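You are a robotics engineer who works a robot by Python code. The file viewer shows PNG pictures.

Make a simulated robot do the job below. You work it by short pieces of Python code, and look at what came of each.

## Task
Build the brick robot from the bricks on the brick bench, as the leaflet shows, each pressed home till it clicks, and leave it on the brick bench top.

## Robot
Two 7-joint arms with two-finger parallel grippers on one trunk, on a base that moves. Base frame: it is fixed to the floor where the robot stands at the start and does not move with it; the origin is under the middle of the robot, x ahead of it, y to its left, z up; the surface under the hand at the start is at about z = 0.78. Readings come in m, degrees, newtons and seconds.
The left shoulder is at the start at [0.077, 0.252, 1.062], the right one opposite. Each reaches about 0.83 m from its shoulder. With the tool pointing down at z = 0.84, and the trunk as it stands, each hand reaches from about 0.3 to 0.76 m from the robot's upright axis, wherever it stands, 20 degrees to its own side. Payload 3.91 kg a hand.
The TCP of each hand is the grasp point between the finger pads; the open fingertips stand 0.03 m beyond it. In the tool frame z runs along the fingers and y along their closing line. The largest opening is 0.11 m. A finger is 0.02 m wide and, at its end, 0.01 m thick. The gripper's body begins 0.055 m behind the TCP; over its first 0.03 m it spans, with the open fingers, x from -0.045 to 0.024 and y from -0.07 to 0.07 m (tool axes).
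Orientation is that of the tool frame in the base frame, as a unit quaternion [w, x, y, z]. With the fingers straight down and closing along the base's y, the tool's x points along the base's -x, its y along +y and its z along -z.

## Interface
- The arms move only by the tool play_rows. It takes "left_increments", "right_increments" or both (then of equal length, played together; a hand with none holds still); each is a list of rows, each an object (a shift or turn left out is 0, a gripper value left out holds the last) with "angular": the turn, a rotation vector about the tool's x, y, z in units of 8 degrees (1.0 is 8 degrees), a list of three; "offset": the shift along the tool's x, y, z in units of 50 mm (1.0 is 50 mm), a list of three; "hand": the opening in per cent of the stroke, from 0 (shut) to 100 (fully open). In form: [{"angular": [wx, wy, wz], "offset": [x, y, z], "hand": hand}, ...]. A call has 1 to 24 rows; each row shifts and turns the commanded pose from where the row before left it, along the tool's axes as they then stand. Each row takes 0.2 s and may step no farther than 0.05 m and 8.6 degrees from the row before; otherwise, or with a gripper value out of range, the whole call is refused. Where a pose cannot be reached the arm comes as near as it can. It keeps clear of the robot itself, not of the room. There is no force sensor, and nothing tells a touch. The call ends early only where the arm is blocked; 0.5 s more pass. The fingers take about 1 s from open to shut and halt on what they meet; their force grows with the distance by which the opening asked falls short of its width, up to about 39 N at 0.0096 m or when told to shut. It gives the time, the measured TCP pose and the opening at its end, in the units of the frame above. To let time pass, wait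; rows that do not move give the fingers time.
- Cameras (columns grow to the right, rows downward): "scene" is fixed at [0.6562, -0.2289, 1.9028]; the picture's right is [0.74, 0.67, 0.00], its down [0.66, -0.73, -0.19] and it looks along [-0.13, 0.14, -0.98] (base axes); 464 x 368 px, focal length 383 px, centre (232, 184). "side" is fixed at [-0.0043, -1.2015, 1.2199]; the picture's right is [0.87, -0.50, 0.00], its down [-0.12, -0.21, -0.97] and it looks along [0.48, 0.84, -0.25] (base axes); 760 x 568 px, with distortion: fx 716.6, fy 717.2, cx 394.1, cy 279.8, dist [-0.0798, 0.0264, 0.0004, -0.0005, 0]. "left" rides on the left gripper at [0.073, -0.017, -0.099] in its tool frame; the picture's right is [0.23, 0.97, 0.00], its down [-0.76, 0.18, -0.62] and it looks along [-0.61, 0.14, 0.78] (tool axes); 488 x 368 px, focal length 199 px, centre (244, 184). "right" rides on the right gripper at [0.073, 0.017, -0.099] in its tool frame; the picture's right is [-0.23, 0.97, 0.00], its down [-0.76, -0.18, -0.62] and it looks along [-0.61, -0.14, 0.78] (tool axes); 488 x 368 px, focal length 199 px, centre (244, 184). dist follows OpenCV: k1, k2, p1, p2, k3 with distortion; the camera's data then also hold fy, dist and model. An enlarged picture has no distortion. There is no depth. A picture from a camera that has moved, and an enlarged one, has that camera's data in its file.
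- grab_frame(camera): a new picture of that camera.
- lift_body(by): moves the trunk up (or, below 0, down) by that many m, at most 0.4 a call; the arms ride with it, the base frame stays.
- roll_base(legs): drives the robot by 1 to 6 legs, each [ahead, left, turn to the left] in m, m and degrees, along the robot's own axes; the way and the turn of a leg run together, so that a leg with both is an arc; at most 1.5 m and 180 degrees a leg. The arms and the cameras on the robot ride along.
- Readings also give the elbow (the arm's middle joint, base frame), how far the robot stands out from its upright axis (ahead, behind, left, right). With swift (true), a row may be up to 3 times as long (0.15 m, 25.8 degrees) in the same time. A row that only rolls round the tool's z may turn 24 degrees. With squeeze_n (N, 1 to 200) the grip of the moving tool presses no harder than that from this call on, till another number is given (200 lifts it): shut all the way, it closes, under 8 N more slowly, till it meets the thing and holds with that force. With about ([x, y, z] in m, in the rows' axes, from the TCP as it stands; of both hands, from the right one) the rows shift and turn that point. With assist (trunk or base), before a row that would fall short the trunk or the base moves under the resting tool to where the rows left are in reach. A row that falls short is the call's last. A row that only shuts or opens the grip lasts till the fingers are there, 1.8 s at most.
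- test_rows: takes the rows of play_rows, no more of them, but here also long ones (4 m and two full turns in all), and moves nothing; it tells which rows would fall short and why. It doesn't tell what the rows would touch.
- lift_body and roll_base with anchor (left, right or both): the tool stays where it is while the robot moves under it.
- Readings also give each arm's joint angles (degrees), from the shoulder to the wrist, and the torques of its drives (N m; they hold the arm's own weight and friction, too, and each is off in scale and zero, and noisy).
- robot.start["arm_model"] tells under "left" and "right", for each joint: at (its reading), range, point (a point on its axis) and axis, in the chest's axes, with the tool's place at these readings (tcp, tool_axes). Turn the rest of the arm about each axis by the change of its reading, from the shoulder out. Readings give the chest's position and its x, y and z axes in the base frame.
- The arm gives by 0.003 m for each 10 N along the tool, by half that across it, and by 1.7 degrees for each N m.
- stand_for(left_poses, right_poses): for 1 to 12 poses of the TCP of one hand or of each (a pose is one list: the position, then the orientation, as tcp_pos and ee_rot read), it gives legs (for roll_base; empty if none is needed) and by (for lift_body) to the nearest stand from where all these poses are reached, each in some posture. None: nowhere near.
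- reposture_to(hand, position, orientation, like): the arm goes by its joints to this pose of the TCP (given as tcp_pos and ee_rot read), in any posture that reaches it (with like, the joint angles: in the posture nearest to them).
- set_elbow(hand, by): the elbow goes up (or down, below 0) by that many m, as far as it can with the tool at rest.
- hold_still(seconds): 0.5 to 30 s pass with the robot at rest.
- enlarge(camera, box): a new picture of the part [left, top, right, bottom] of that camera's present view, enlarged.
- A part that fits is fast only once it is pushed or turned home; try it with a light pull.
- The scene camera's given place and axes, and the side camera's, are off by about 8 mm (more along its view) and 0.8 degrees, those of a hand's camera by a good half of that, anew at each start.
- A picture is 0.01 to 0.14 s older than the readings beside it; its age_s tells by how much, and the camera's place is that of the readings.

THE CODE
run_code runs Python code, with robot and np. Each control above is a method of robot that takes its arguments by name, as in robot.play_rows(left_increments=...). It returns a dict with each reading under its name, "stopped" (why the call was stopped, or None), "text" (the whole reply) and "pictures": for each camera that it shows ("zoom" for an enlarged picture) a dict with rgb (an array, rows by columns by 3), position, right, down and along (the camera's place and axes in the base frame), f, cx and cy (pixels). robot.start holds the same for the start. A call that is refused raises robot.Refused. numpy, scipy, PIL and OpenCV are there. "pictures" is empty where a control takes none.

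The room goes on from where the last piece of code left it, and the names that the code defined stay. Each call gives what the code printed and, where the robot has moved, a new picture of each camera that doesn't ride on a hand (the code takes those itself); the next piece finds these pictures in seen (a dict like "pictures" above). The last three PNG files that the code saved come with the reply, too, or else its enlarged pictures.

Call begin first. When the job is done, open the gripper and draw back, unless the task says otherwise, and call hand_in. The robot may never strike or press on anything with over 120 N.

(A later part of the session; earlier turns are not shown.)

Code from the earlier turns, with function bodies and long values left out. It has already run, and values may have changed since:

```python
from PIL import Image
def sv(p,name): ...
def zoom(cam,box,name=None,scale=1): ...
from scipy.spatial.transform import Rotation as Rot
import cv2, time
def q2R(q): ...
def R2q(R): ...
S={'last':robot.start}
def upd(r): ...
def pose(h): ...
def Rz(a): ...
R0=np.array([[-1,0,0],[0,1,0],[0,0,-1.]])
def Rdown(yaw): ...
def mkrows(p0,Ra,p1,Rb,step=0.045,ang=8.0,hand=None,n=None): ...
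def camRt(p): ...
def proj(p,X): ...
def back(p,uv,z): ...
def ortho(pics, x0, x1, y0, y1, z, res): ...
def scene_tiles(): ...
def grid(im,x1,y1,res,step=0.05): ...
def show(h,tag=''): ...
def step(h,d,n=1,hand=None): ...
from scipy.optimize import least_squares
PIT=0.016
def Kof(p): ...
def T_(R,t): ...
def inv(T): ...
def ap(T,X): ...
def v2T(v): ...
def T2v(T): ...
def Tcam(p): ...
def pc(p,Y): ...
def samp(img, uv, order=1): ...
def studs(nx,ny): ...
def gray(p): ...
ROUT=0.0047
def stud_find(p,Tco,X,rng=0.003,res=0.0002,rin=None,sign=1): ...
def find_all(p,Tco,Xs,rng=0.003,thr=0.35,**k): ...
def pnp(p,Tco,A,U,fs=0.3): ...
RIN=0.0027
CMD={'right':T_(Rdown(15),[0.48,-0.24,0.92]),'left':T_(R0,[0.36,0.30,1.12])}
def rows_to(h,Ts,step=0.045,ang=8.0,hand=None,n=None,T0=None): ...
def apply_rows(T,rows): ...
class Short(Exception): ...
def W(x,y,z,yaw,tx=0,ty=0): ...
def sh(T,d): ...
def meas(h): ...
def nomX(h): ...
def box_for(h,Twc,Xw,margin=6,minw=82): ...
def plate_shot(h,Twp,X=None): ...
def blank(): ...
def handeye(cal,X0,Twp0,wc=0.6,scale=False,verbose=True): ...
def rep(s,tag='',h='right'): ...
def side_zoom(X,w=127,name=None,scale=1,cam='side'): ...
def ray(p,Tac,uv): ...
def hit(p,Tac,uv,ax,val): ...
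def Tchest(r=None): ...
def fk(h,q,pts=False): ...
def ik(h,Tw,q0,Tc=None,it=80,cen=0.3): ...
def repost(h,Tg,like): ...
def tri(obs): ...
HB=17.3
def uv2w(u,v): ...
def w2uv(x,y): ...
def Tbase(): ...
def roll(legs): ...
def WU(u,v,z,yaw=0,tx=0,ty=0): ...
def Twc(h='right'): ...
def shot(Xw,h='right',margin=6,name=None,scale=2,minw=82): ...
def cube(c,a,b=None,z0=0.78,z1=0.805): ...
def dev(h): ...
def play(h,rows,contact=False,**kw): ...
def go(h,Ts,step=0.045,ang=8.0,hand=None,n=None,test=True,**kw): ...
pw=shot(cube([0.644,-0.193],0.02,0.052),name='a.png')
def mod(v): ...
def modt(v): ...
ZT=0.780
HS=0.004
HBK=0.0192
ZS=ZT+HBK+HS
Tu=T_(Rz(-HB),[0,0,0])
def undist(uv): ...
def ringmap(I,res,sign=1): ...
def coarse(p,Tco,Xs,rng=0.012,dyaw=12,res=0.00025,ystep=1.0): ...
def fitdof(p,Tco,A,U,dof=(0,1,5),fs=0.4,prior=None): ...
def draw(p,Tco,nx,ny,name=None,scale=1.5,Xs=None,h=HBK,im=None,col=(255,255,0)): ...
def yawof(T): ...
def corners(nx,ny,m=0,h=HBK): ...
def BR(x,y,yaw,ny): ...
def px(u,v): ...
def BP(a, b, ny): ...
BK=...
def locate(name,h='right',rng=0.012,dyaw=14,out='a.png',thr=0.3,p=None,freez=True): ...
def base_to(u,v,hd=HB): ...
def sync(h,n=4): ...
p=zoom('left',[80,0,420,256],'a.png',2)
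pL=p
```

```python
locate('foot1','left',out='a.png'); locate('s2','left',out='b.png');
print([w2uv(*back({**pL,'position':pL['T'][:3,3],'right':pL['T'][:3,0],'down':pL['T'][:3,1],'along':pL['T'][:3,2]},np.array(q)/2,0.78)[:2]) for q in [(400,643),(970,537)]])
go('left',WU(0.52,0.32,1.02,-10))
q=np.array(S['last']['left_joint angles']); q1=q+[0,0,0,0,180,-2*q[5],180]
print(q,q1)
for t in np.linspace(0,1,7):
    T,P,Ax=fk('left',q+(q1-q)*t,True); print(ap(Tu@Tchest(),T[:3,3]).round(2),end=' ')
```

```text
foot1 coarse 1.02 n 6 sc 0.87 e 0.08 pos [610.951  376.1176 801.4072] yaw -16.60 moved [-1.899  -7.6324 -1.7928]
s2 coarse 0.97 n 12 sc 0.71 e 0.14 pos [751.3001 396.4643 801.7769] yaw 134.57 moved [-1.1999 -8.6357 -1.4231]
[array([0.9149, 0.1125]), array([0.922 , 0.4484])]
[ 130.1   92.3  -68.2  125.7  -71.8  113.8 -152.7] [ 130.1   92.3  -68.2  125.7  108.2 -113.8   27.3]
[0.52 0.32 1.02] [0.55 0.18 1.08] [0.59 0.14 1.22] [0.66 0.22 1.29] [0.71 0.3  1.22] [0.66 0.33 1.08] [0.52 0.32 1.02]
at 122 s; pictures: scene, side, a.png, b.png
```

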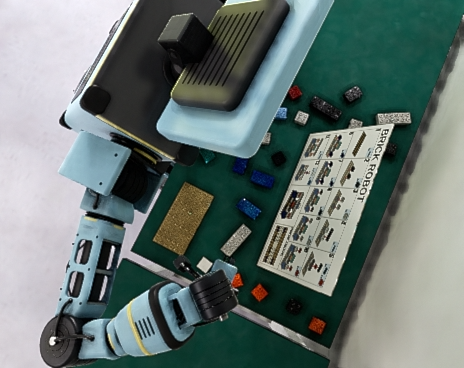

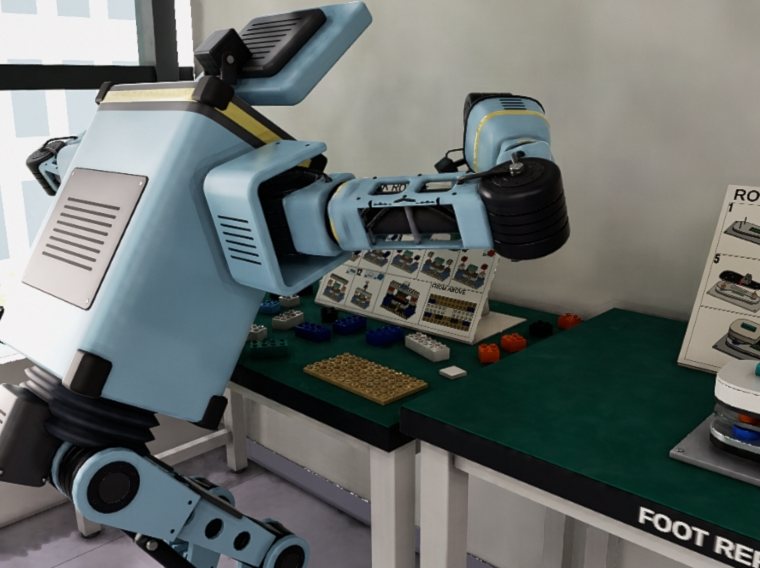

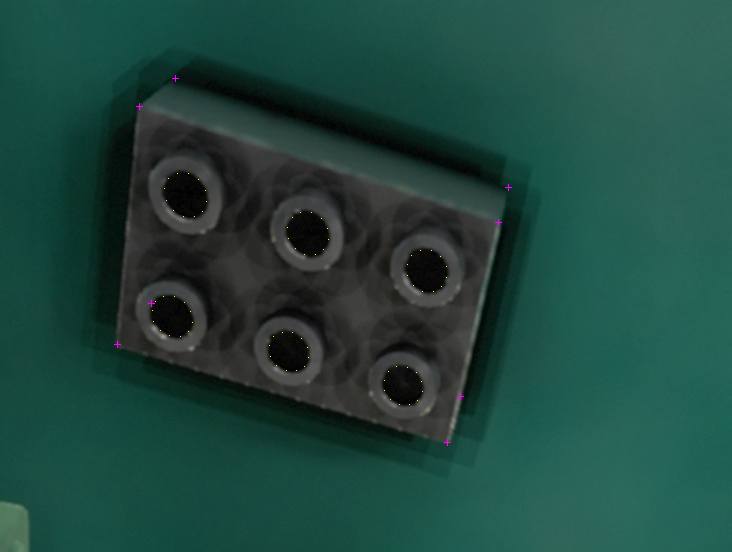

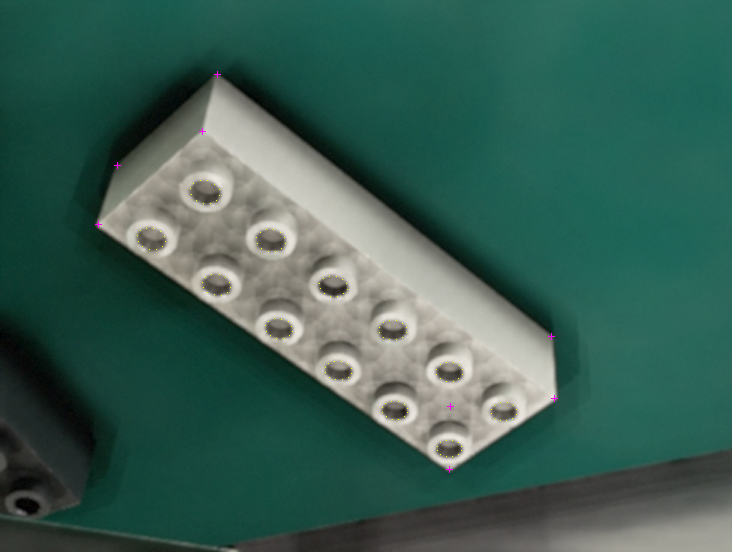

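```python
try:
    repost('left',WU(0.55,0.32,1.02,-10),q1)
except robot.Refused as e: print(e)
print(S['last']['left_joint angles'])
```

```text
None [125.9, 87.1, -64.7, 120.4, 105.9, -114.5, 26.8] [0.1595, 0.5341, 1.0766]
 t 129.0 [ 430.5  469.1 1019.7] [-0.34  0.    7.22] 0.11
[125.9, 87.1, -64.7, 120.4, 105.9, -114.5, 26.8]
at 129 s; pictures: scene, side
```

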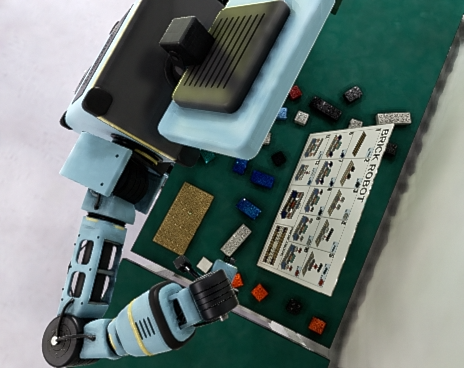

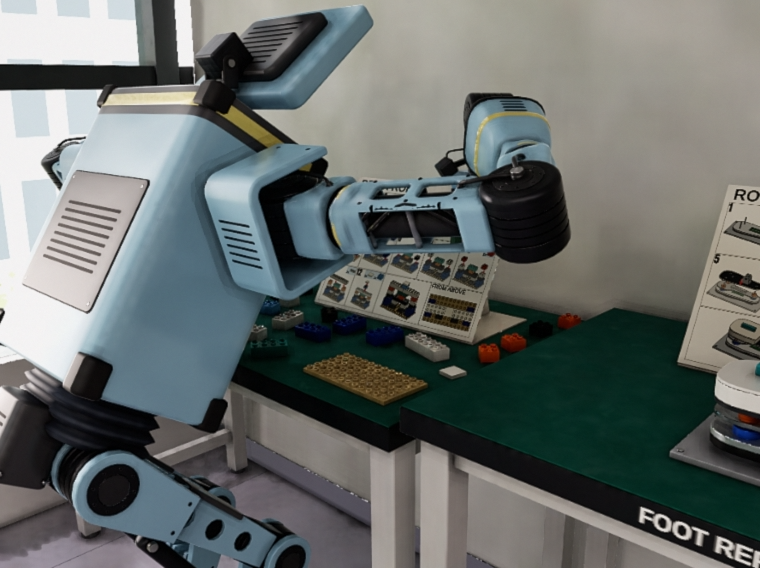

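```python
go('left',WU(0.74,0.20,0.93,-70,0,-25)); upd(robot.hold_still(seconds=0.5)); print(dev('left'),S['last']['left_joint angles'],(Tu@CMD['left']).round(2))
p=zoom('left',[0,0,488,368],'a.png',2); p['T']=Twc('left'); pL2=p
```

```text
(array([ 1.352 ,  0.2904, -1.2   ]), array([ 0.0704,  0.0878, -0.0689])) [109.5, 62.3, -66.7, 97.1, 100.5, -82.6, -36.3] [[-0.31  0.94  0.14  0.74]
 [ 0.85  0.34 -0.4   0.2 ]
 [-0.42  0.   -0.91  0.93]
 [ 0.    0.    0.    1.  ]]
at 132 s; pictures: scene, side, a.png
```

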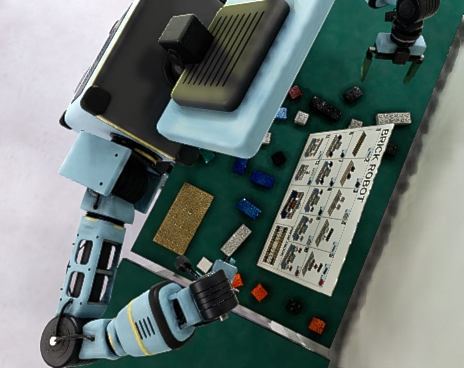

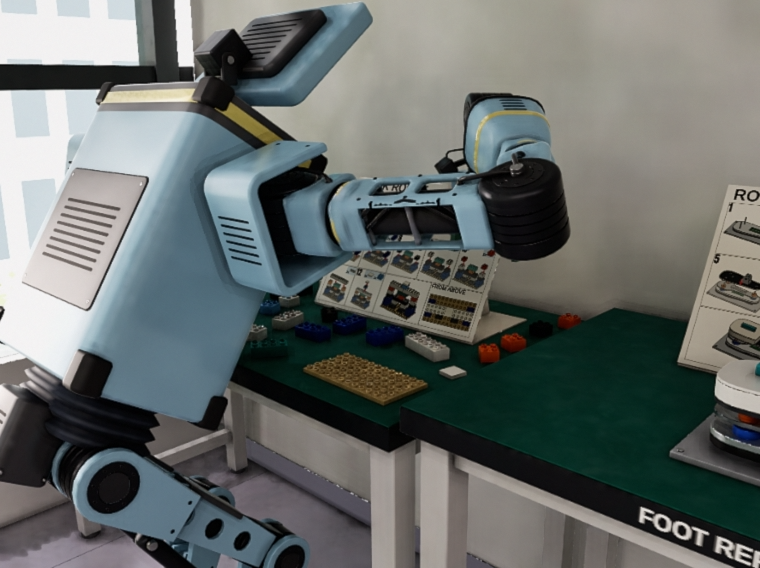

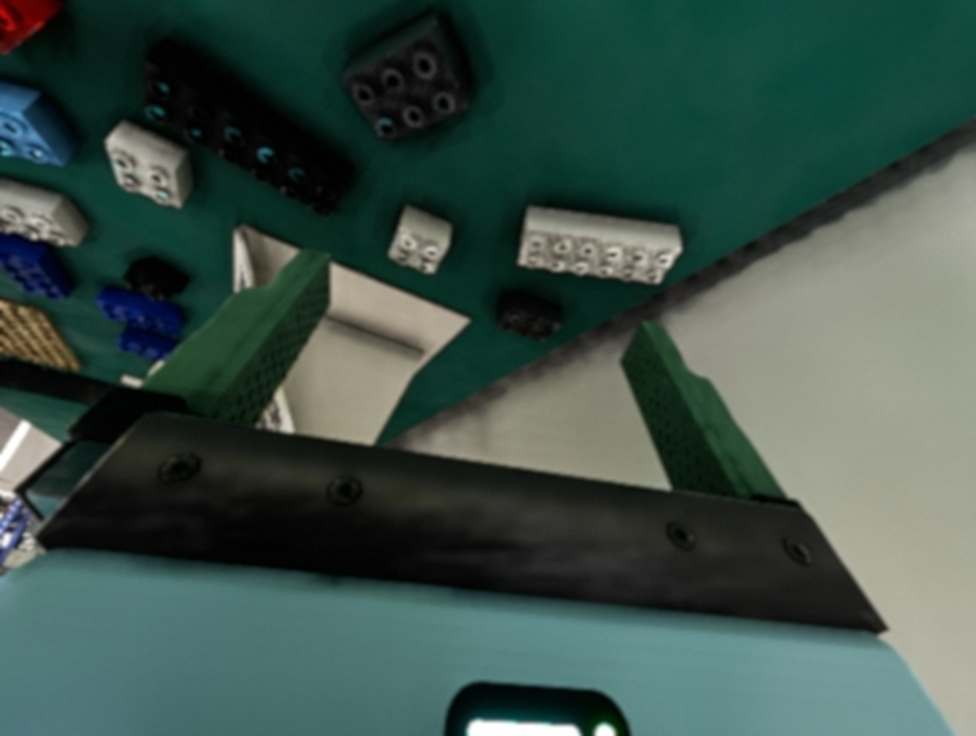

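```python
for k in ['foot2','w4','hip']: BK[k]['T'][:3,3]+=[-0.002,-0.008,0]
locate('foot2','left',out='a.png',dyaw=20); locate('w4','left',out='b.png',dyaw=20)
for uv in [(240,226),(470,319),(422,353),(385,445),(975,122)]: print(hit(pL2,Tu@pL2['T'],np.array(uv)/2,2,0.782))
for k in ['foot1','foot2','w4','s2']: b=BK[k]; print(k,w2uv(*b['T'][:2,3]).round(3),round(yawof(b['T'])-HB))
p=zoom('left',[235,100,380,210],'c.png',1.5)
```

```text
foot2 coarse 1.08 n 6 sc 0.85 e 0.10 pos [794.5429 311.7246 802.8819] yaw 115.04 moved [ 0.9929  0.3746 -0.3181]
w4 coarse 1.08 n 4 sc 0.86 e 0.08 pos [680.7479 302.1234 802.7805] yaw 113.90 moved [ 4.4479 -0.8266 -0.4195]
[0.6294 0.0099 0.782 ]
[0.8189 0.0149 0.782 ]
[ 0.8108 -0.0777  0.782 ]
[ 0.9104 -0.4957  0.782 ]
[0.9192 0.3073 0.782 ]
foot1 [0.695 0.177] -34
foot2 [0.851 0.061] 98
w4 [0.74  0.086] 97
s2 [0.835 0.155] 117
at 132 s; pictures: a.png, b.png, c.png
```

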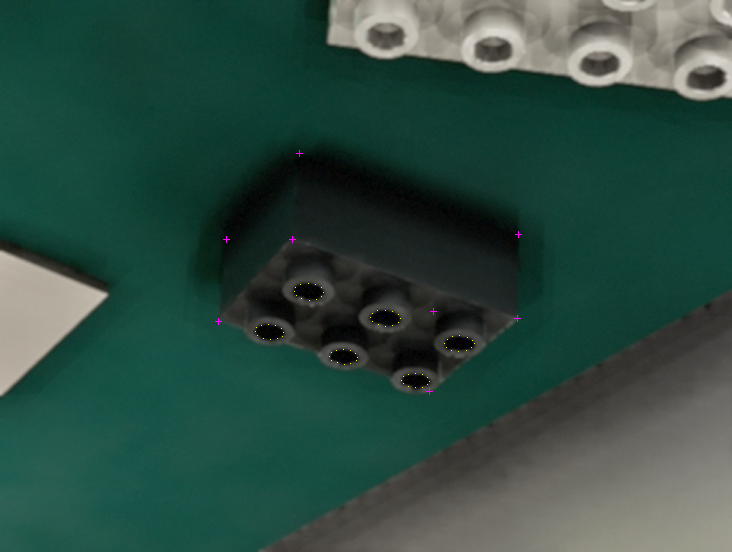

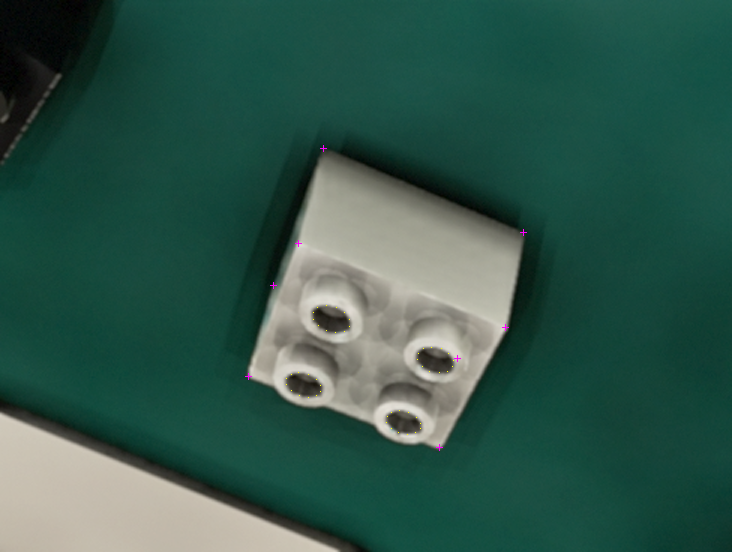

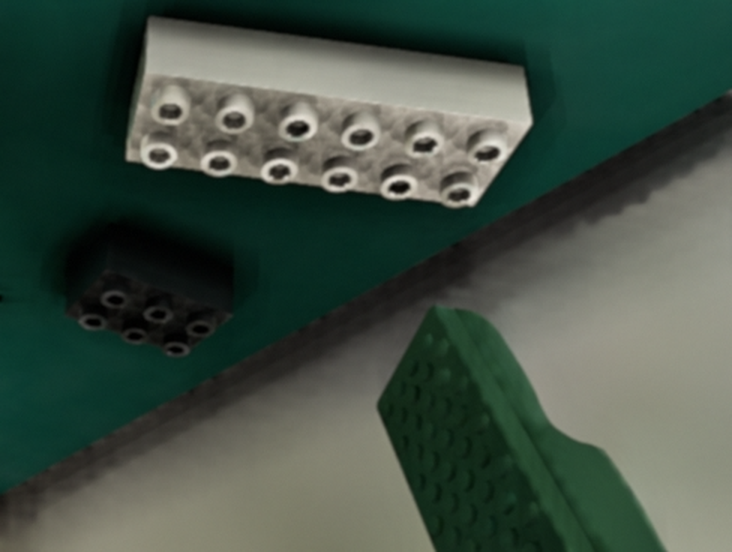

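```python
from scipy.spatial import cKDTree
def quad(a,b,c,d,n=40):
    s=np.linspace(0,1,n)[:,None,None]; t=np.linspace(0,1,n)[None,:,None]
    return ((1-s)*((1-t)*np.array(a)+t*np.array(b))+s*((1-t)*np.array(d)+t*np.array(c))).reshape(-1,3)
LQ=np.vstack([quad([0.772,0.016,1.047],[0.785,-0.409,1.047],[0.637,-0.411,0.782],[0.625,0.011,0.782],70),quad([0.625,0.011,0.783],[0.637,-0.411,0.783],[0.83,-0.406,0.783],[0.819,0.016,0.783],50),quad([0.81,-0.075,0.783],[0.82,-0.32,0.783],[0.735,-0.32,0.96],[0.73,-0.075,0.96])])
LT=cKDTree(ap(inv(Tu),LQ))
def boxpts(x0,x1,y0,y1,z0,z1,d=0.008):
    g=[np.linspace(a,b,max(2,int(np.ceil((b-a)/d))+1)) for a,b in[(x0,x1),(y0,y1),(z0,z1)]]
    return np.stack(np.meshgrid(*g,indexing='ij'),-1).reshape(-1,3)
def handpts(h,op):
    yb=max(0.058,op/2+0.016); cy=0.015 if h=='right' else -0.015
    th=np.linspace(0,2*np.pi,24); wr=np.array([[r*np.cos(a),r*np.sin(a),z] for a in th for z,r in[(-0.11,.045),(-0.13,.048),(-0.15,.06),(-0.19,.065),(-0.23,.06),(-0.25,.05)]])
    return np.vstack([boxpts(-.045,.024,-yb,yb,-.11,-.055),boxpts(.05,.10,cy-.025,cy+.025,-.135,-.075),wr,boxpts(-.01,.01,op/2,op/2+.014,-.055,.03),boxpts(-.01,.01,-op/2-.014,-op/2,-.055,.03)])
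def clearance(h,Ts,op):
    HPt=handpts(h,op); dl=9;dw=9;T0=CMD[h]; q=np.array(S['last'][h+'_joint angles']); df=9
    for T1 in Ts:
        rows=mkrows(T0[:3,3],T0[:3,:3],T1[:3,3],T1[:3,:3],0.03,15); T=T0
        for r in rows:
            T=apply_rows(T,[r]); P=ap(T,HPt); dl=min(dl,LT.query(P)[0].min()); dw=min(dw,0.92-ap(Tu,P)[:,0].max())
            q,e,mg,el=ik(h,T,q,it=12,cen=0); wr=ap(T,[0,0,-0.19]); df=min(df,LT.query(np.linspace(el,wr,12))[0].min()-0.06)
        T0=T1
    return round(dl,3),round(dw,3),round(df,3)
def safe_go(h,Ts,op=None,mind=0.008,**k):
    if isinstance(Ts,np.ndarray): Ts=[Ts]
    c=clearance(h,Ts,max(op or 0,S['last'][h+'_opening']))
    if min(c)<0.04: print('clearance leaflet/wall/forearm',c)
    if min(c)<mind: raise Short('clear')
    if op is not None: k['hand']=op/0.11*100
    return go(h,Ts,**k)
def Gof(k,tilt=0,tip=0.007,dx=0,top=HBK+HS,roll_=0):
    R=Rz(90*k)@R0@Rot.from_euler('y',tilt,degrees=True).as_matrix()@Rot.from_euler('x',roll_,degrees=True).as_matrix()
    tipc=Rz(90*k)@R0@np.array([dx,0,0])+[0,0,-top+tip]
    return T_(R,tipc-0.03*R[:,2])
def kfor(name,psi,across='any'):
    b=BK[name]; ph=yawof(b['T'])-HB
    ks=[k for k in range(4) if across=='any' or (across=='width' and (k%2==1 or b['ny']==2)) or (across=='length' and (k%2==0 or b['ny']==2))]
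    k=min(ks,key=lambda k:abs((ph+90*k-psi+180)%360-180)); return k,(ph+90*k+180)%360-180
def widthof(name,k): return (BK[name]['ny'] if k%2==0 else 2)*PIT-0.0007
def finger_gap(name,Tt,op,Tb=None):
    P=ap(Tt,np.vstack([boxpts(-.01,.01,op/2,op/2+.011,.01,.03,.004),boxpts(-.01,.01,-op/2-.011,-op/2,.01,.03,.004)]))
    out=[]
    for n,b in BK.items():
        if n==name or b.get('placed'): continue
        Q=ap(inv(b['T']),P); d=np.hypot(np.maximum(np.abs(Q[:,0])-0.0157,0),np.maximum(np.abs(Q[:,1])-b['ny']*0.008,0)).min(); out.append((round(d,4),n))
    return min(out)
def settle(h,n=2): return play(h,[{'offset':[0,0,0]}]*n,contact=True)
def grip(h,op,**k): return play(h,[{'hand':float(np.clip(op/0.11*100,0,100))}],contact=True,**k)
HOLD={}
def hover(name,h,k,tilt=0,tip=0.007,up=0.045,via=None,extra=0.014,dx=0,roll_=0,rng=0.012):
    G=Gof(k,tilt,tip,dx,roll_=roll_); op=widthof(name,k)+extra; Tg=BK[name]['T']@G
    print('finger gap',finger_gap(name,Tg,op),'clear at grasp',clearance(h,(via or [])+[sh(Tg,[0,0,up]),Tg],op))
    safe_go(h,(via or [])+[sh(Tg,[0,0,up])],op=min(op+0.02,0.11)); settle(h)
    locate(name,h,rng=rng); HOLD[h]=dict(name=name,G=G,op=op,k=k); print('dev',dev(h))
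def pick(h,lift=0.05):
    H=HOLD[h]; Tg=BK[H['name']]['Tv']@H['G']
    zn=(BK[H['name']]['T']@H['G'])[2,3]; Tg[2,3]=np.clip(Tg[2,3],zn-0.003,zn+0.003); H['dz']=Tg[2,3]-zn
    go(h,sh(Tg,[0,0,0.025]),hand=H['op']/0.11*100); settle(h,2); go(h,Tg,step=0.0125); settle(h,1)
    r=grip(h,0); settle(h,2); print('closed on',S['last'][h+'_opening'],'dev',dev(h))
    go(h,sh(CMD[h],[0,0,lift]),step=0.02); print('lifted',S['last'][h+'_opening'])
    BK[H['name']]['placed']=True
def held_shot(h,name='a.png'):
    H=HOLD[h]; b=BK[H['name']]; Tb=CMD[h]@inv(H['G'])
    p=shot(ap(Tb,corners(2,b['ny'],0.004)),h,3); draw(p,inv(p['T'])@Tb,2,b['ny'],name); return p
def setdown(h,u,v,psi,z=0.05,via=None):
    H=HOLD[h]; b=BK[H['name']]; x,y=uv2w(u,v); Tb=T_(Rz(HB+psi-90*H['k']),[x,y,ZS]); Tg=sh(Tb@H['G'],[0,0,H['dz']])
    print('finger gap',finger_gap(H['name'],Tg,H['op']))
    safe_go(h,(via or [])+[sh(Tg,[0,0,z])]); settle(h,1); go(h,sh(Tg,[0,0,0.008]),step=0.025); go(h,sh(Tg,[0,0,-0.0005]),step=0.004); settle(h,2); print('down dev',dev(h))
    grip(h,H['op']); go(h,sh(Tg,[0,0,0.06]),step=0.03); b['T']=Tb; b['placed']=False
k,psi=kfor('foot1',-34,'length'); print(k,psi)
hover('foot1','left',k)
```

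```text
0 -33.89925874832883
finger gap (np.float64(0.0303), 'hip') clear at grasp (np.float64(0.091), np.float64(0.13), np.float64(0.109))
foot1 coarse 1.03 n 6 sc 0.85 e 0.05 pos [611.2905 374.7546 802.0951] yaw -16.51 moved [ 0.3395 -1.363  -1.1049]
dev (array([-0.151 ,  0.9824,  0.7   ]), array([0.0165, 0.1134, 0.1608]))
at 134 s; pictures: scene, side, a.png
```

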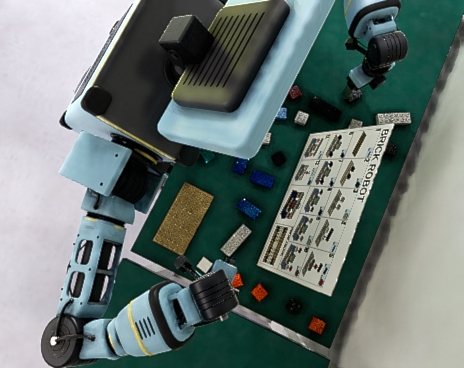

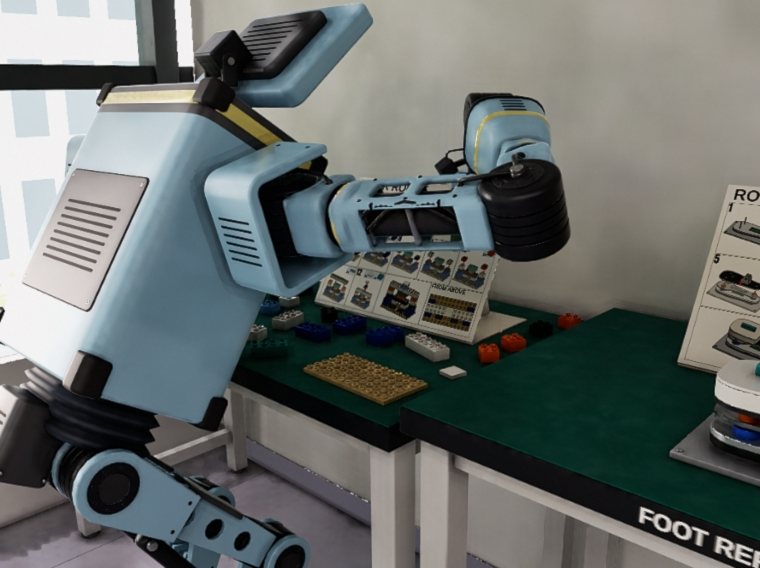

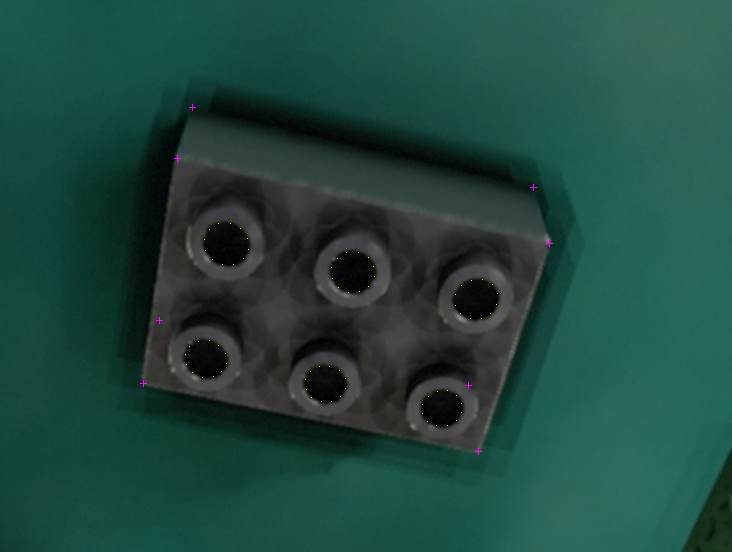

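```python
pick('left'); p=held_shot('left')
```

```text
closed on 0.0466 dev (array([ 0.2095,  0.9454, -0.7951]), array([-0.0969,  0.1298, -0.0372]))
lifted 0.0466
at 139 s; pictures: scene, side, a.png
```

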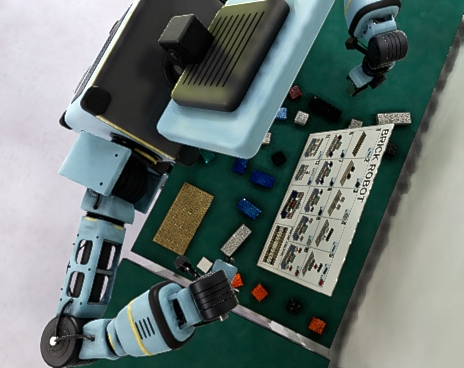

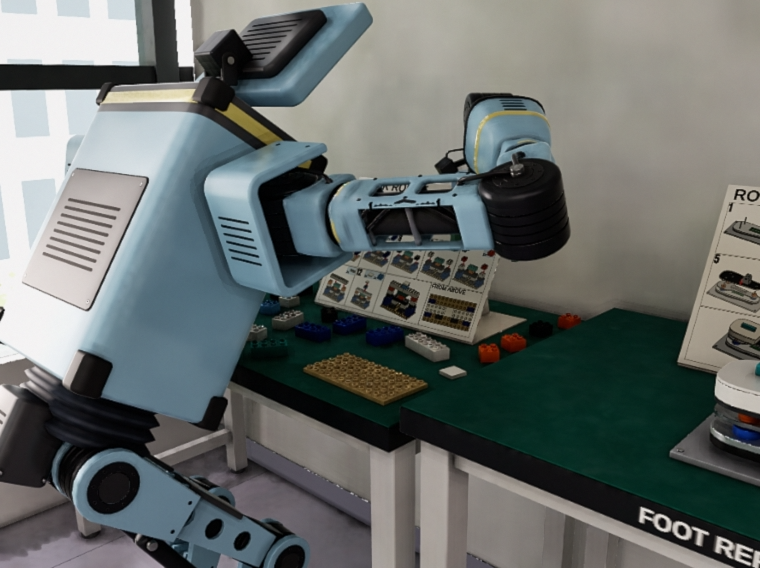

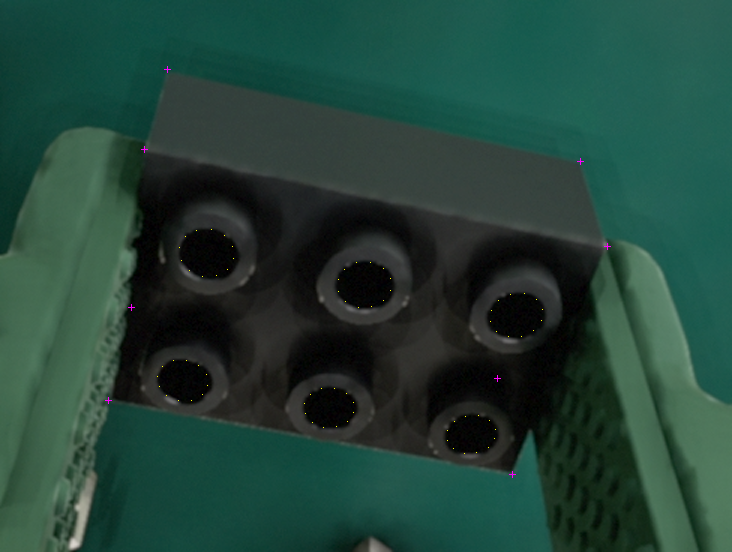

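```python
setdown('left',0.535,0.19,-90)
k,psi=kfor('w4',-83); print(k,psi)
hover('w4','left',k,tilt=-22,tip=0.008,via=[WU(0.70,0.17,0.88,-83,0,-22)])
```

```text
finger gap (np.float64(0.0506), 'red')
down dev (array([1.1042, 0.3999, 0.7049]), array([ 0.0923, -0.0679, -0.0541]))
2 -83.40355202174169
finger gap (np.float64(0.0215), 'hip') clear at grasp (np.float64(0.057), np.float64(0.121), np.float64(0.093))
w4 coarse 1.04 n 4 sc 0.86 e 0.11 pos [681.1448 302.0544 801.7656] yaw 113.72 moved [ 0.3969 -0.069  -1.4344]
dev (array([-0.6955, -0.1982,  0.6845]), array([ 0.1865, -0.1247,  0.0878]))
at 148 s; pictures: scene, side, a.png
```

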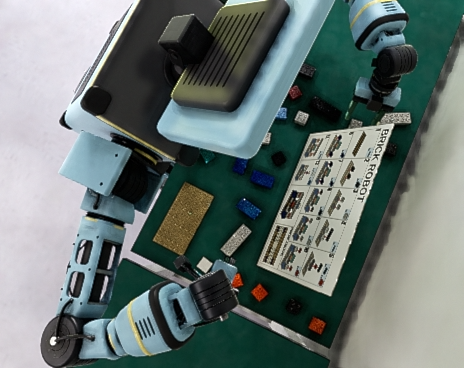

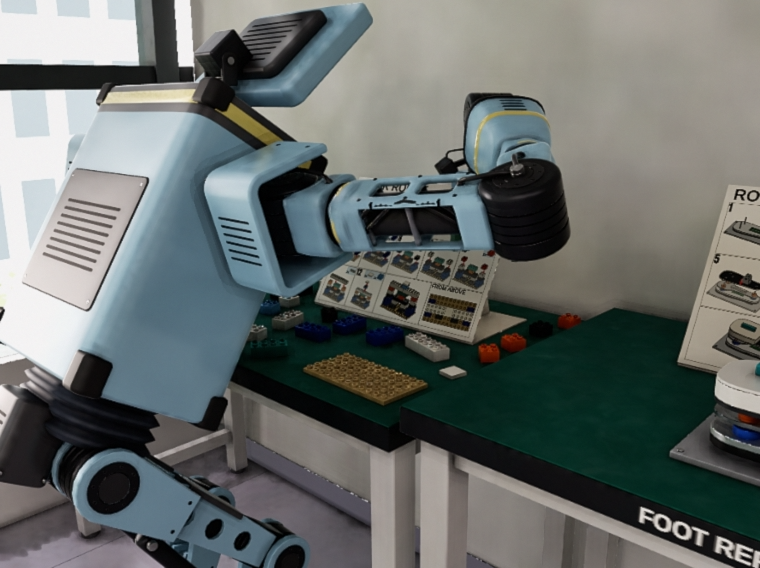

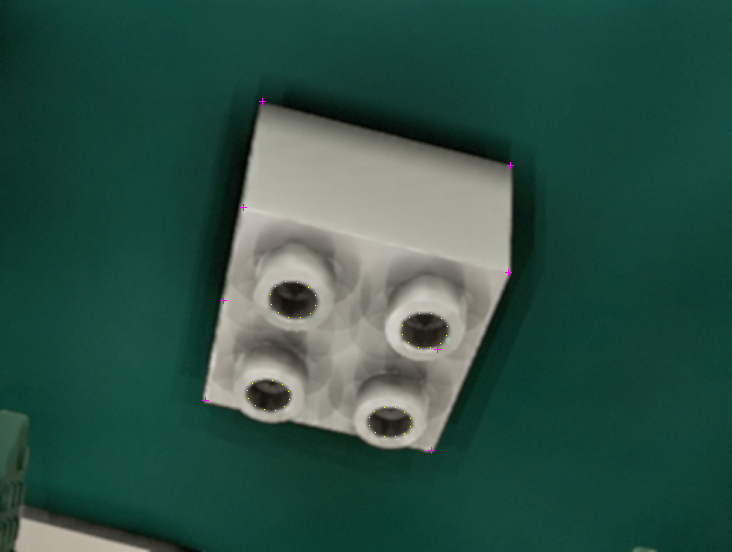

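```python
pick('left'); setdown('left',0.61,0.185,-90)
k,psi=kfor('s2',27,'width'); print(k,psi)
hover('s2','left',k,tilt=-12,tip=0.007,via=[WU(0.72,0.20,0.88,27,0,-12)])
```

```text
closed on 0.0307 dev (array([-0.3246,  0.2566, -0.0811]), array([ 0.1964, -0.0234, -0.1071]))
lifted 0.0307
finger gap (np.float64(0.0173), 'foot1')
down dev (array([ 0.8522, -0.3592,  1.1189]), array([-0.2034,  0.1155,  0.0712]))
3 27.267474162308872
finger gap (np.float64(0.043), 'foot2') clear at grasp (np.float64(0.045), np.float64(0.035), np.float64(0.06))
clearance leaflet/wall/forearm (np.float64(0.045), np.float64(0.035), np.float64(0.06))
s2 coarse 0.98 n 12 sc 0.65 e 0.09 pos [752.8667 396.782  802.0056] yaw 134.82 moved [ 1.5666  0.3177 -1.1944]
dev (array([-0.9565, -0.5872, -0.5444]), array([ 0.1647,  0.043 , -0.1363]))
at 162 s; pictures: scene, side, a.png
```

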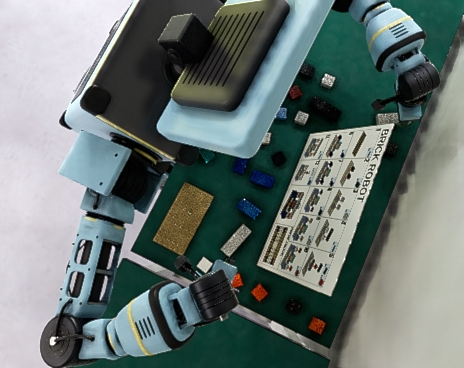

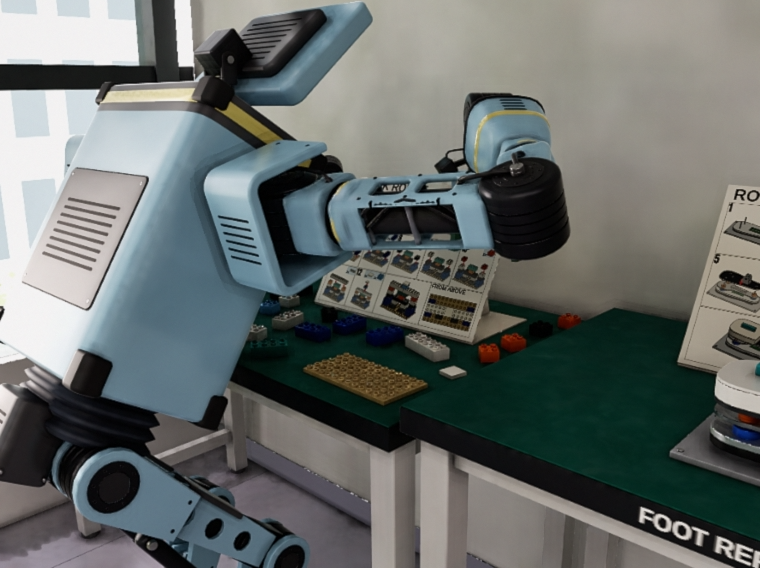

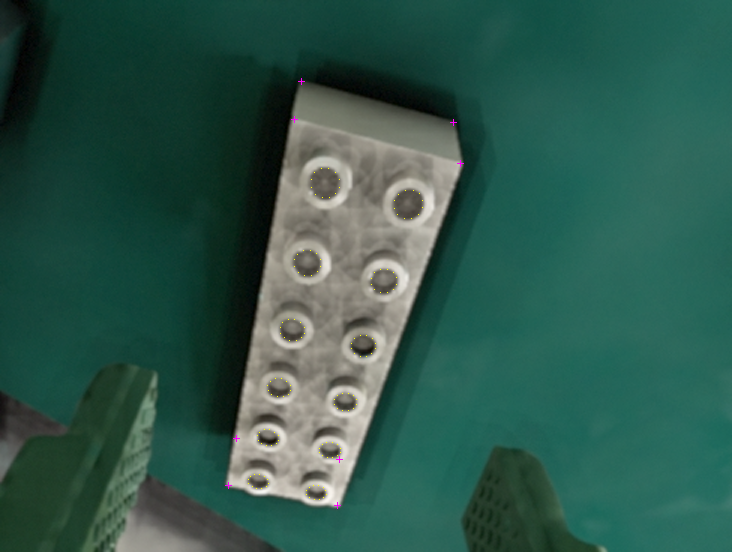

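```python
pick('left'); setdown('left',0.62,0.28,-90,via=[WU(0.72,0.22,0.87,10,0,-12)])
safe_go('left',WU(0.76,0.19,0.88,-82,0,-25))
for psi,ac,tilt,ro in [(-82,'length',-25,0),(-82,'length',-25,8),(-82,'length',-25,-8),(-82,'length',-35,0),(8,'width',0,0),(8,'width',-20,0)]:
    k,ps_=kfor('foot2',psi,ac); Tg=BK['foot2']['T']@Gof(k,tilt,0.008,roll_=ro); op=widthof('foot2',k)+0.012
    print(psi,tilt,ro,clearance('left',[sh(Tg,[0,0,0.045]),Tg],op),ap(Tu@Tg,[0,0,-0.19]).round(3))
blank()
```

```text
closed on 0.0307 dev (array([-0.0426,  0.7148, -0.3501]), array([0.0861, 0.1083, 0.1223]))
lifted 0.0307
finger gap (np.float64(0.0695), 'w4')
down dev (array([ 0.3681,  0.0394, -0.0501]), array([0.1584, 0.0814, 0.3626]))
-82 -25 0 (np.float64(0.032), np.float64(0.011), np.float64(0.094)) [0.839 0.153 0.987]
-82 -25 8 (np.float64(0.036), np.float64(-0.014), np.float64(0.106)) [0.869 0.157 0.985]
-82 -25 -8 (np.float64(0.028), np.float64(0.023), np.float64(0.078)) [0.809 0.148 0.985]
-82 -35 0 (np.float64(0.033), np.float64(0.013), np.float64(0.125)) [0.834 0.186 0.968]
8 0 0 (np.float64(0.011), np.float64(0.004), np.float64(0.022)) [0.851 0.061 1.008]
8 -20 0 (np.float64(0.001), np.float64(0.048), np.float64(-0.024)) [0.777 0.051 0.995]
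at 176 s; pictures: scene, side, z.png
```

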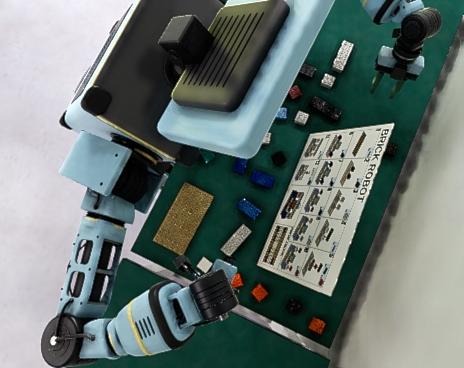

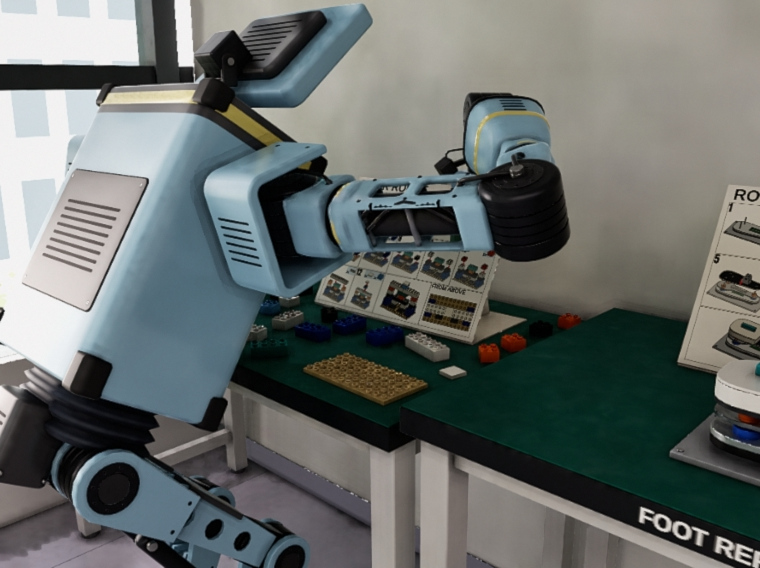

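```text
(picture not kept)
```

```python
k,psi=kfor('foot2',-82,'length')
hover('foot2','left',k,tilt=-30,tip=0.0085,extra=0.012,up=0.04)
```

```text
finger gap (np.float64(0.1282), 'hip') clear at grasp (np.float64(0.033), np.float64(0.012), np.float64(0.11))
clearance leaflet/wall/forearm (np.float64(0.059), np.float64(0.012), np.float64(0.11))
foot2 coarse 1.04 n 6 sc 0.83 e 0.16 pos [795.9629 310.7315 802.0702] yaw 114.93 moved [ 1.42   -0.9931 -1.1298]
dev (array([-0.395 ,  1.2848, -0.7808]), array([ 0.122 , -0.028 ,  0.0057]))
at 178 s; pictures: scene, side, a.png
```

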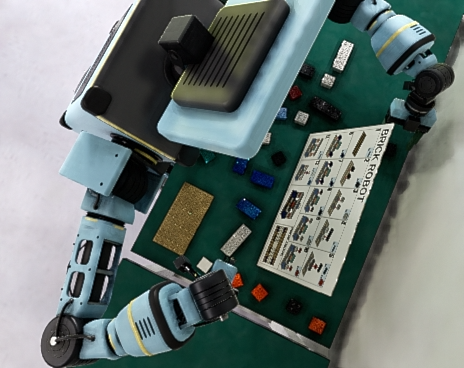

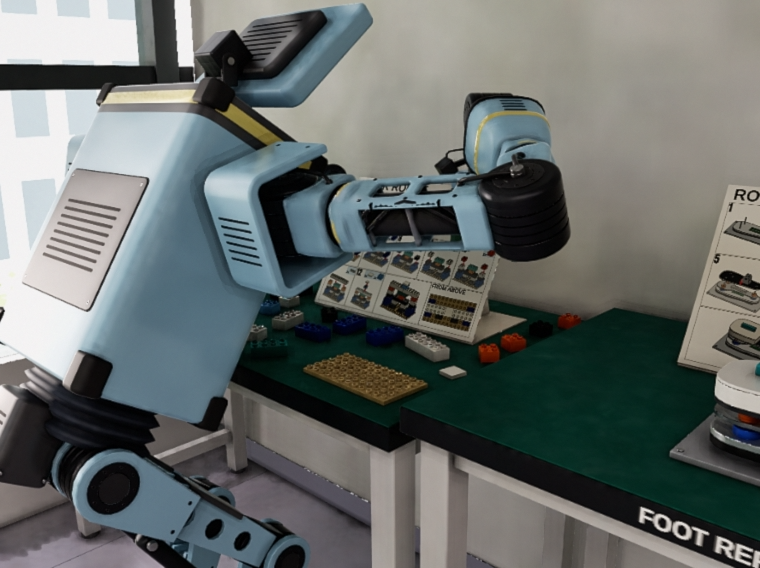

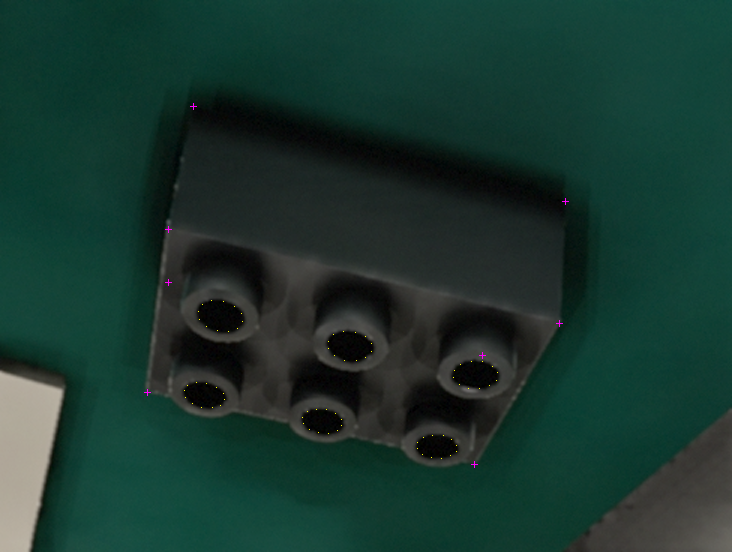

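```python
pick('left',0.04); setdown('left',0.535,0.26,-90,via=[WU(0.78,0.17,0.87,-82,0,-30)])
safe_go('left',WU(0.52,0.26,1.0,-30))
safe_go('right',WU(0.70,-0.56,0.94,70,0,-20),op=0.11); settle('right'); print(dev('right'),S['last']['right_joint angles'])
p=zoom('right',[0,0,488,368],'a.png',2); p['T']=Twc('right'); pR=p
```

```text
closed on 0.0464 dev (array([-0.9409,  1.2658,  0.649 ]), array([ 0.122 , -0.0281,  0.1147]))
lifted 0.0464
finger gap (np.float64(0.0286), 's2')
clearance leaflet/wall/forearm (np.float64(0.077), np.float64(0.028), np.float64(0.125))
down dev (array([ 0.0811, -0.4548,  1.549 ]), array([-0.0832, -0.1129,  0.24  ]))
(array([-2.1625,  0.0036, -1.1   ]), array([0.1966, 0.2999, 0.0403])) [122.5, 75.7, -82.0, 93.9, 106.7, -86.1, -51.1]
at 194 s; pictures: scene, side, a.png
```

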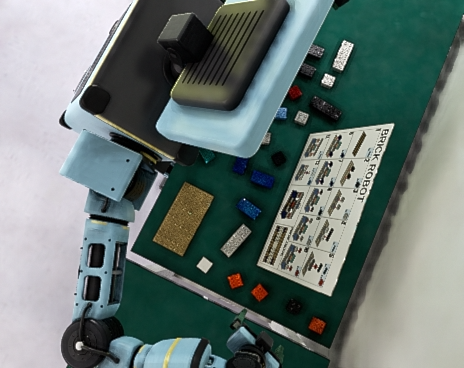

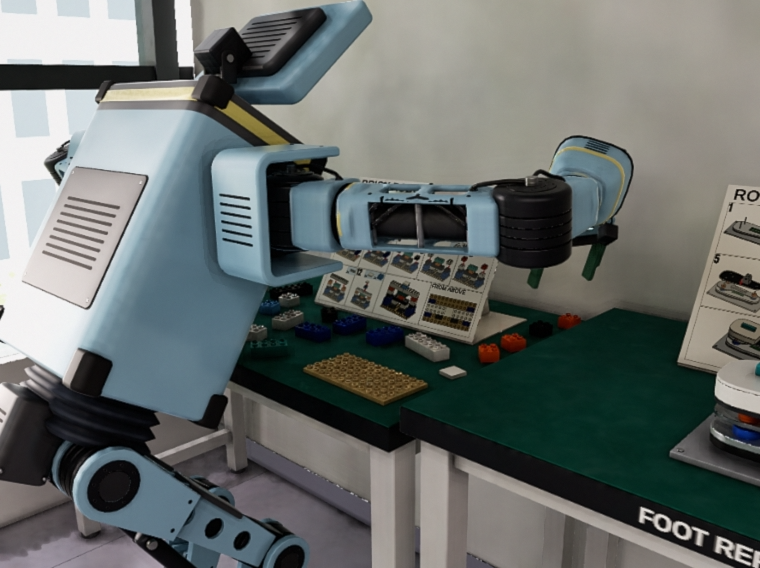

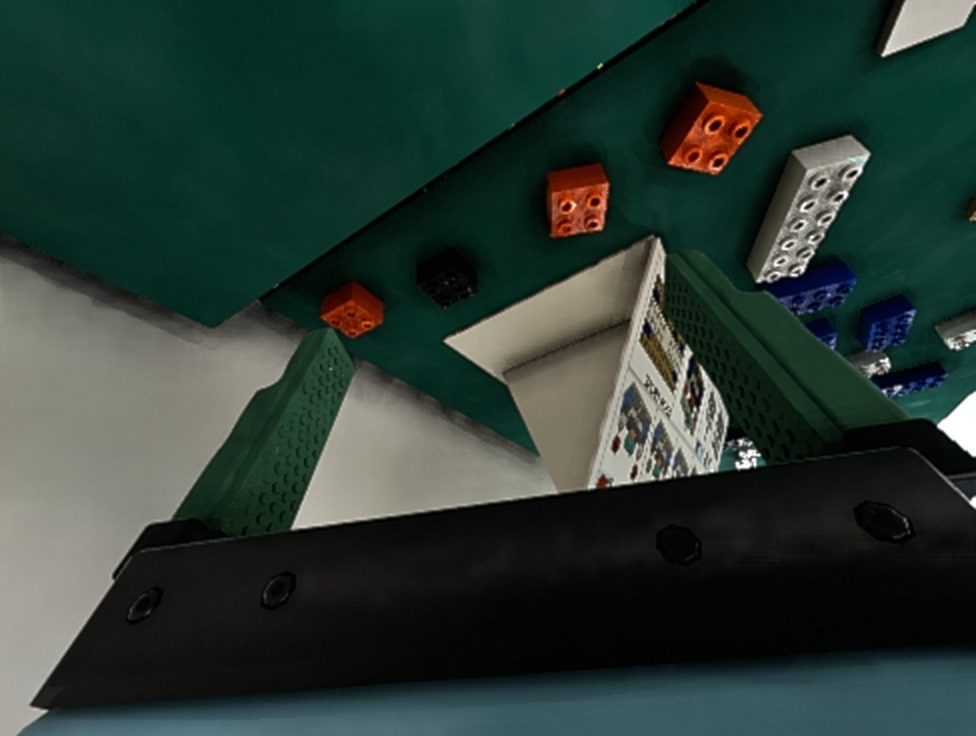

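```python
locate('o3','right',out='a.png',dyaw=20); locate('k2','right',out='b.png',dyaw=45); locate('o2','right',out=None,dyaw=20); locate('o1','right',out=None,dyaw=20)
for uv in [(656,237),(443,340),(258,299),(540,457)]: print(hit(pR,Tu@pR['T'],np.array(uv)/2,2,0.782))
pRw={**pR,'position':pR['T'][:3,3],'right':pR['T'][:3,0],'down':pR['T'][:3,1],'along':pR['T'][:3,2]}
print('neighbour corner',ap(Tu,tri([(pRw,np.array((213,328))/2),(seen['side'],undist((615,308)))])))
for k in ['o1','o2','k2','o3']: b=BK[k]; print(k,w2uv(*b['T'][:2,3]).round(3),round(yawof(b['T'])-HB))
for nm in ['k2','o3']:
  for psi,tilt,ro in [(90,-25,0),(90,-15,0),(0,0,0),(0,-20,0),(0,-35,0)]:
    k,ps_=kfor(nm,psi); Tg=BK[nm]['T']@Gof(k,tilt,0.008,roll_=ro); op=0.044
    q,e,mg,el=ik('right',Tg,S['last']['right_joint angles'])
    P=ap(Tg,handpts('right',op))
    print(nm,round(ps_),tilt,'leaf %.3f wall %.3f'%(LT.query(P)[0].min(),0.915-ap(Tu,P)[:,0].max()),'ik %.4f %.0f'%(e,mg),ap(Tu@Tg,[0,0,-0.19]).round(3))
```

```text
o3 coarse 1.14 n 4 sc 0.90 e 0.14 pos [ 962.4551 -216.2035  805.5393] yaw 105.76 moved [-0.7449 -3.2035  2.3393]
k2 coarse 0.96 n 4 sc 0.67 e 0.11 pos [ 883.5565 -221.4434  804.1395] yaw 104.38 moved [ 0.8565 -2.8434  0.9395]
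o2 coarse 1.02 n 4 sc 0.83 e 0.09 pos [ 788.6834 -255.5821  803.0693] yaw 82.98 moved [ 1.5334 -1.6321 -0.1307]
o1 coarse 1.05 n 4 sc 0.77 e 0.13 pos [ 717.3635 -276.7089  802.8725] yaw 60.69 moved [ 1.9635 -1.4089 -0.3275]
[ 0.6415 -0.4116  0.782 ]
[ 0.8337 -0.408   0.782 ]
[ 0.9093 -0.5369  0.782 ]
[ 0.9137 -0.0428  0.782 ]
neighbour corner [ 0.9091 -0.559   0.8229]
o1 [ 0.603 -0.478] 43
o2 [ 0.677 -0.479] 66
k2 [ 0.778 -0.474] 87
o3 [ 0.855 -0.493] 88
k2 87 -25 leaf 0.056 wall 0.077 ik 0.0000 34 [ 0.773 -0.567  0.987]
k2 87 -15 leaf 0.047 wall 0.075 ik 0.0000 33 [ 0.775 -0.531  1.001]
k2 -3 0 leaf 0.004 wall 0.073 ik 0.0000 29 [ 0.778 -0.474  1.008]
k2 -3 -20 leaf 0.003 wall 0.121 ik 0.0000 41 [ 0.703 -0.47   0.995]
k2 -3 -35 leaf 0.003 wall 0.127 ik 0.0000 32 [ 0.652 -0.468  0.968]
o3 88 -25 leaf 0.077 wall -0.002 ik 0.0000 26 [ 0.852 -0.586  0.987]
o3 88 -15 leaf 0.076 wall -0.003 ik 0.0000 28 [ 0.853 -0.55   1.001]
o3 -2 0 leaf 0.045 wall -0.004 ik 0.0000 28 [ 0.855 -0.493  1.008]
o3 -2 -20 leaf 0.022 wall 0.046 ik 0.0000 42 [ 0.779 -0.491  0.995]
o3 -2 -35 leaf 0.017 wall 0.051 ik 0.0000 51 [ 0.728 -0.489  0.968]
at 194 s; pictures: a.png, b.png
```

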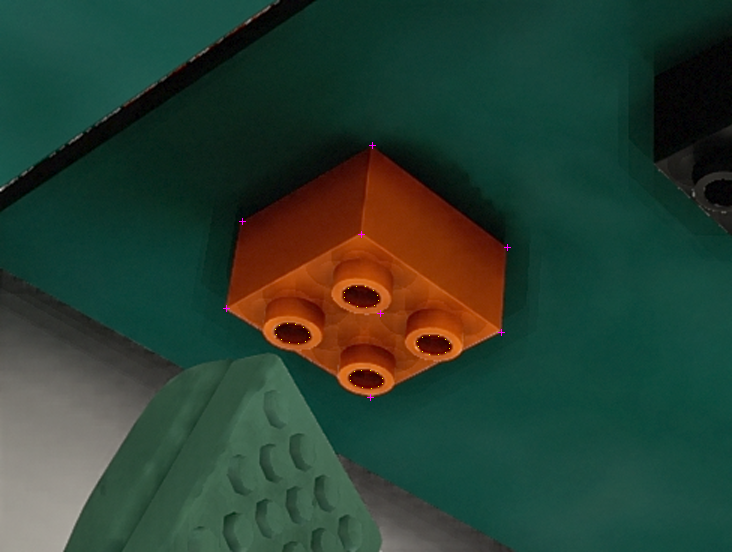

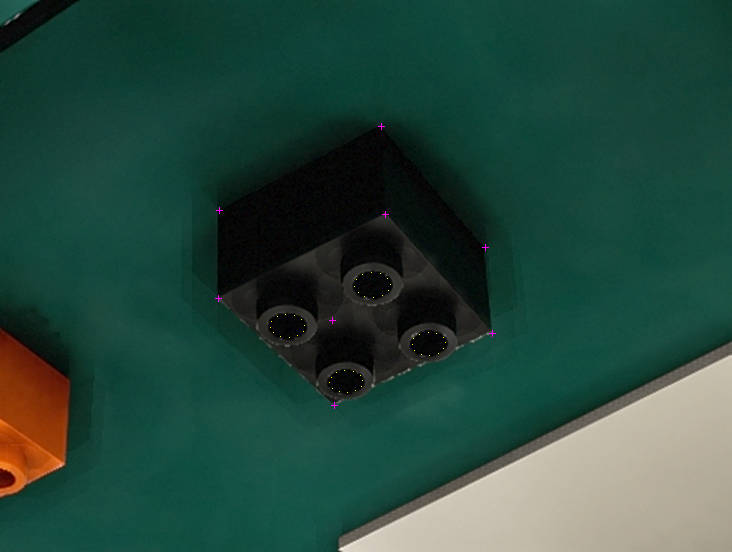

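```python
k,psi=kfor('k2',87); hover('k2','right',k,tilt=-15,tip=0.007,rng=0.008)
pick('right'); safe_go('right',sh(CMD['right'],np.r_[uv2w(-0.12,-0.01),0.02]))
r=base_to(0.09,-0.12); sync('right')
setdown('right',0.487,-0.32,0)
blank()
```

```text
finger gap (np.float64(0.0277), 'o3') clear at grasp (np.float64(0.04), np.float64(0.08), np.float64(0.062))
k2 coarse 0.79 n 4 sc 0.63 e 0.26 pos [ 883.6068 -222.189   803.8925] yaw 104.36 moved [ 0.0503 -0.7456  0.6925]
dev (array([-2.0855,  1.5645, -1.1778]), array([ 0.2084,  0.2768, -0.0858]))
closed on 0.0307 dev (array([-1.5326,  1.311 , -0.4703]), array([ 0.2084,  0.2768, -0.0616]))
lifted 0.0307
base None [0.1288, -0.0875, 17.1] [ 0.097  -0.1218] [0.519, 0.312, 0.652, 0.635]
right meas-cmd [-8.1125  3.0397 -1.7703] [0.3569 0.3046 0.2461]
left meas-cmd [-8.4762  2.6631  1.    ] [ 0.2276 -0.0261  0.3564]
sync right [-8.3  3.2 -0.6] [0.29 0.32 0.25]
finger gap (np.float64(0.0186), 'b3')
down dev (array([-0.7152, -0.1891,  0.8297]), array([0.2356, 0.153 , 0.1401]))
at 213 s; pictures: scene, side, a.png, z.png
```

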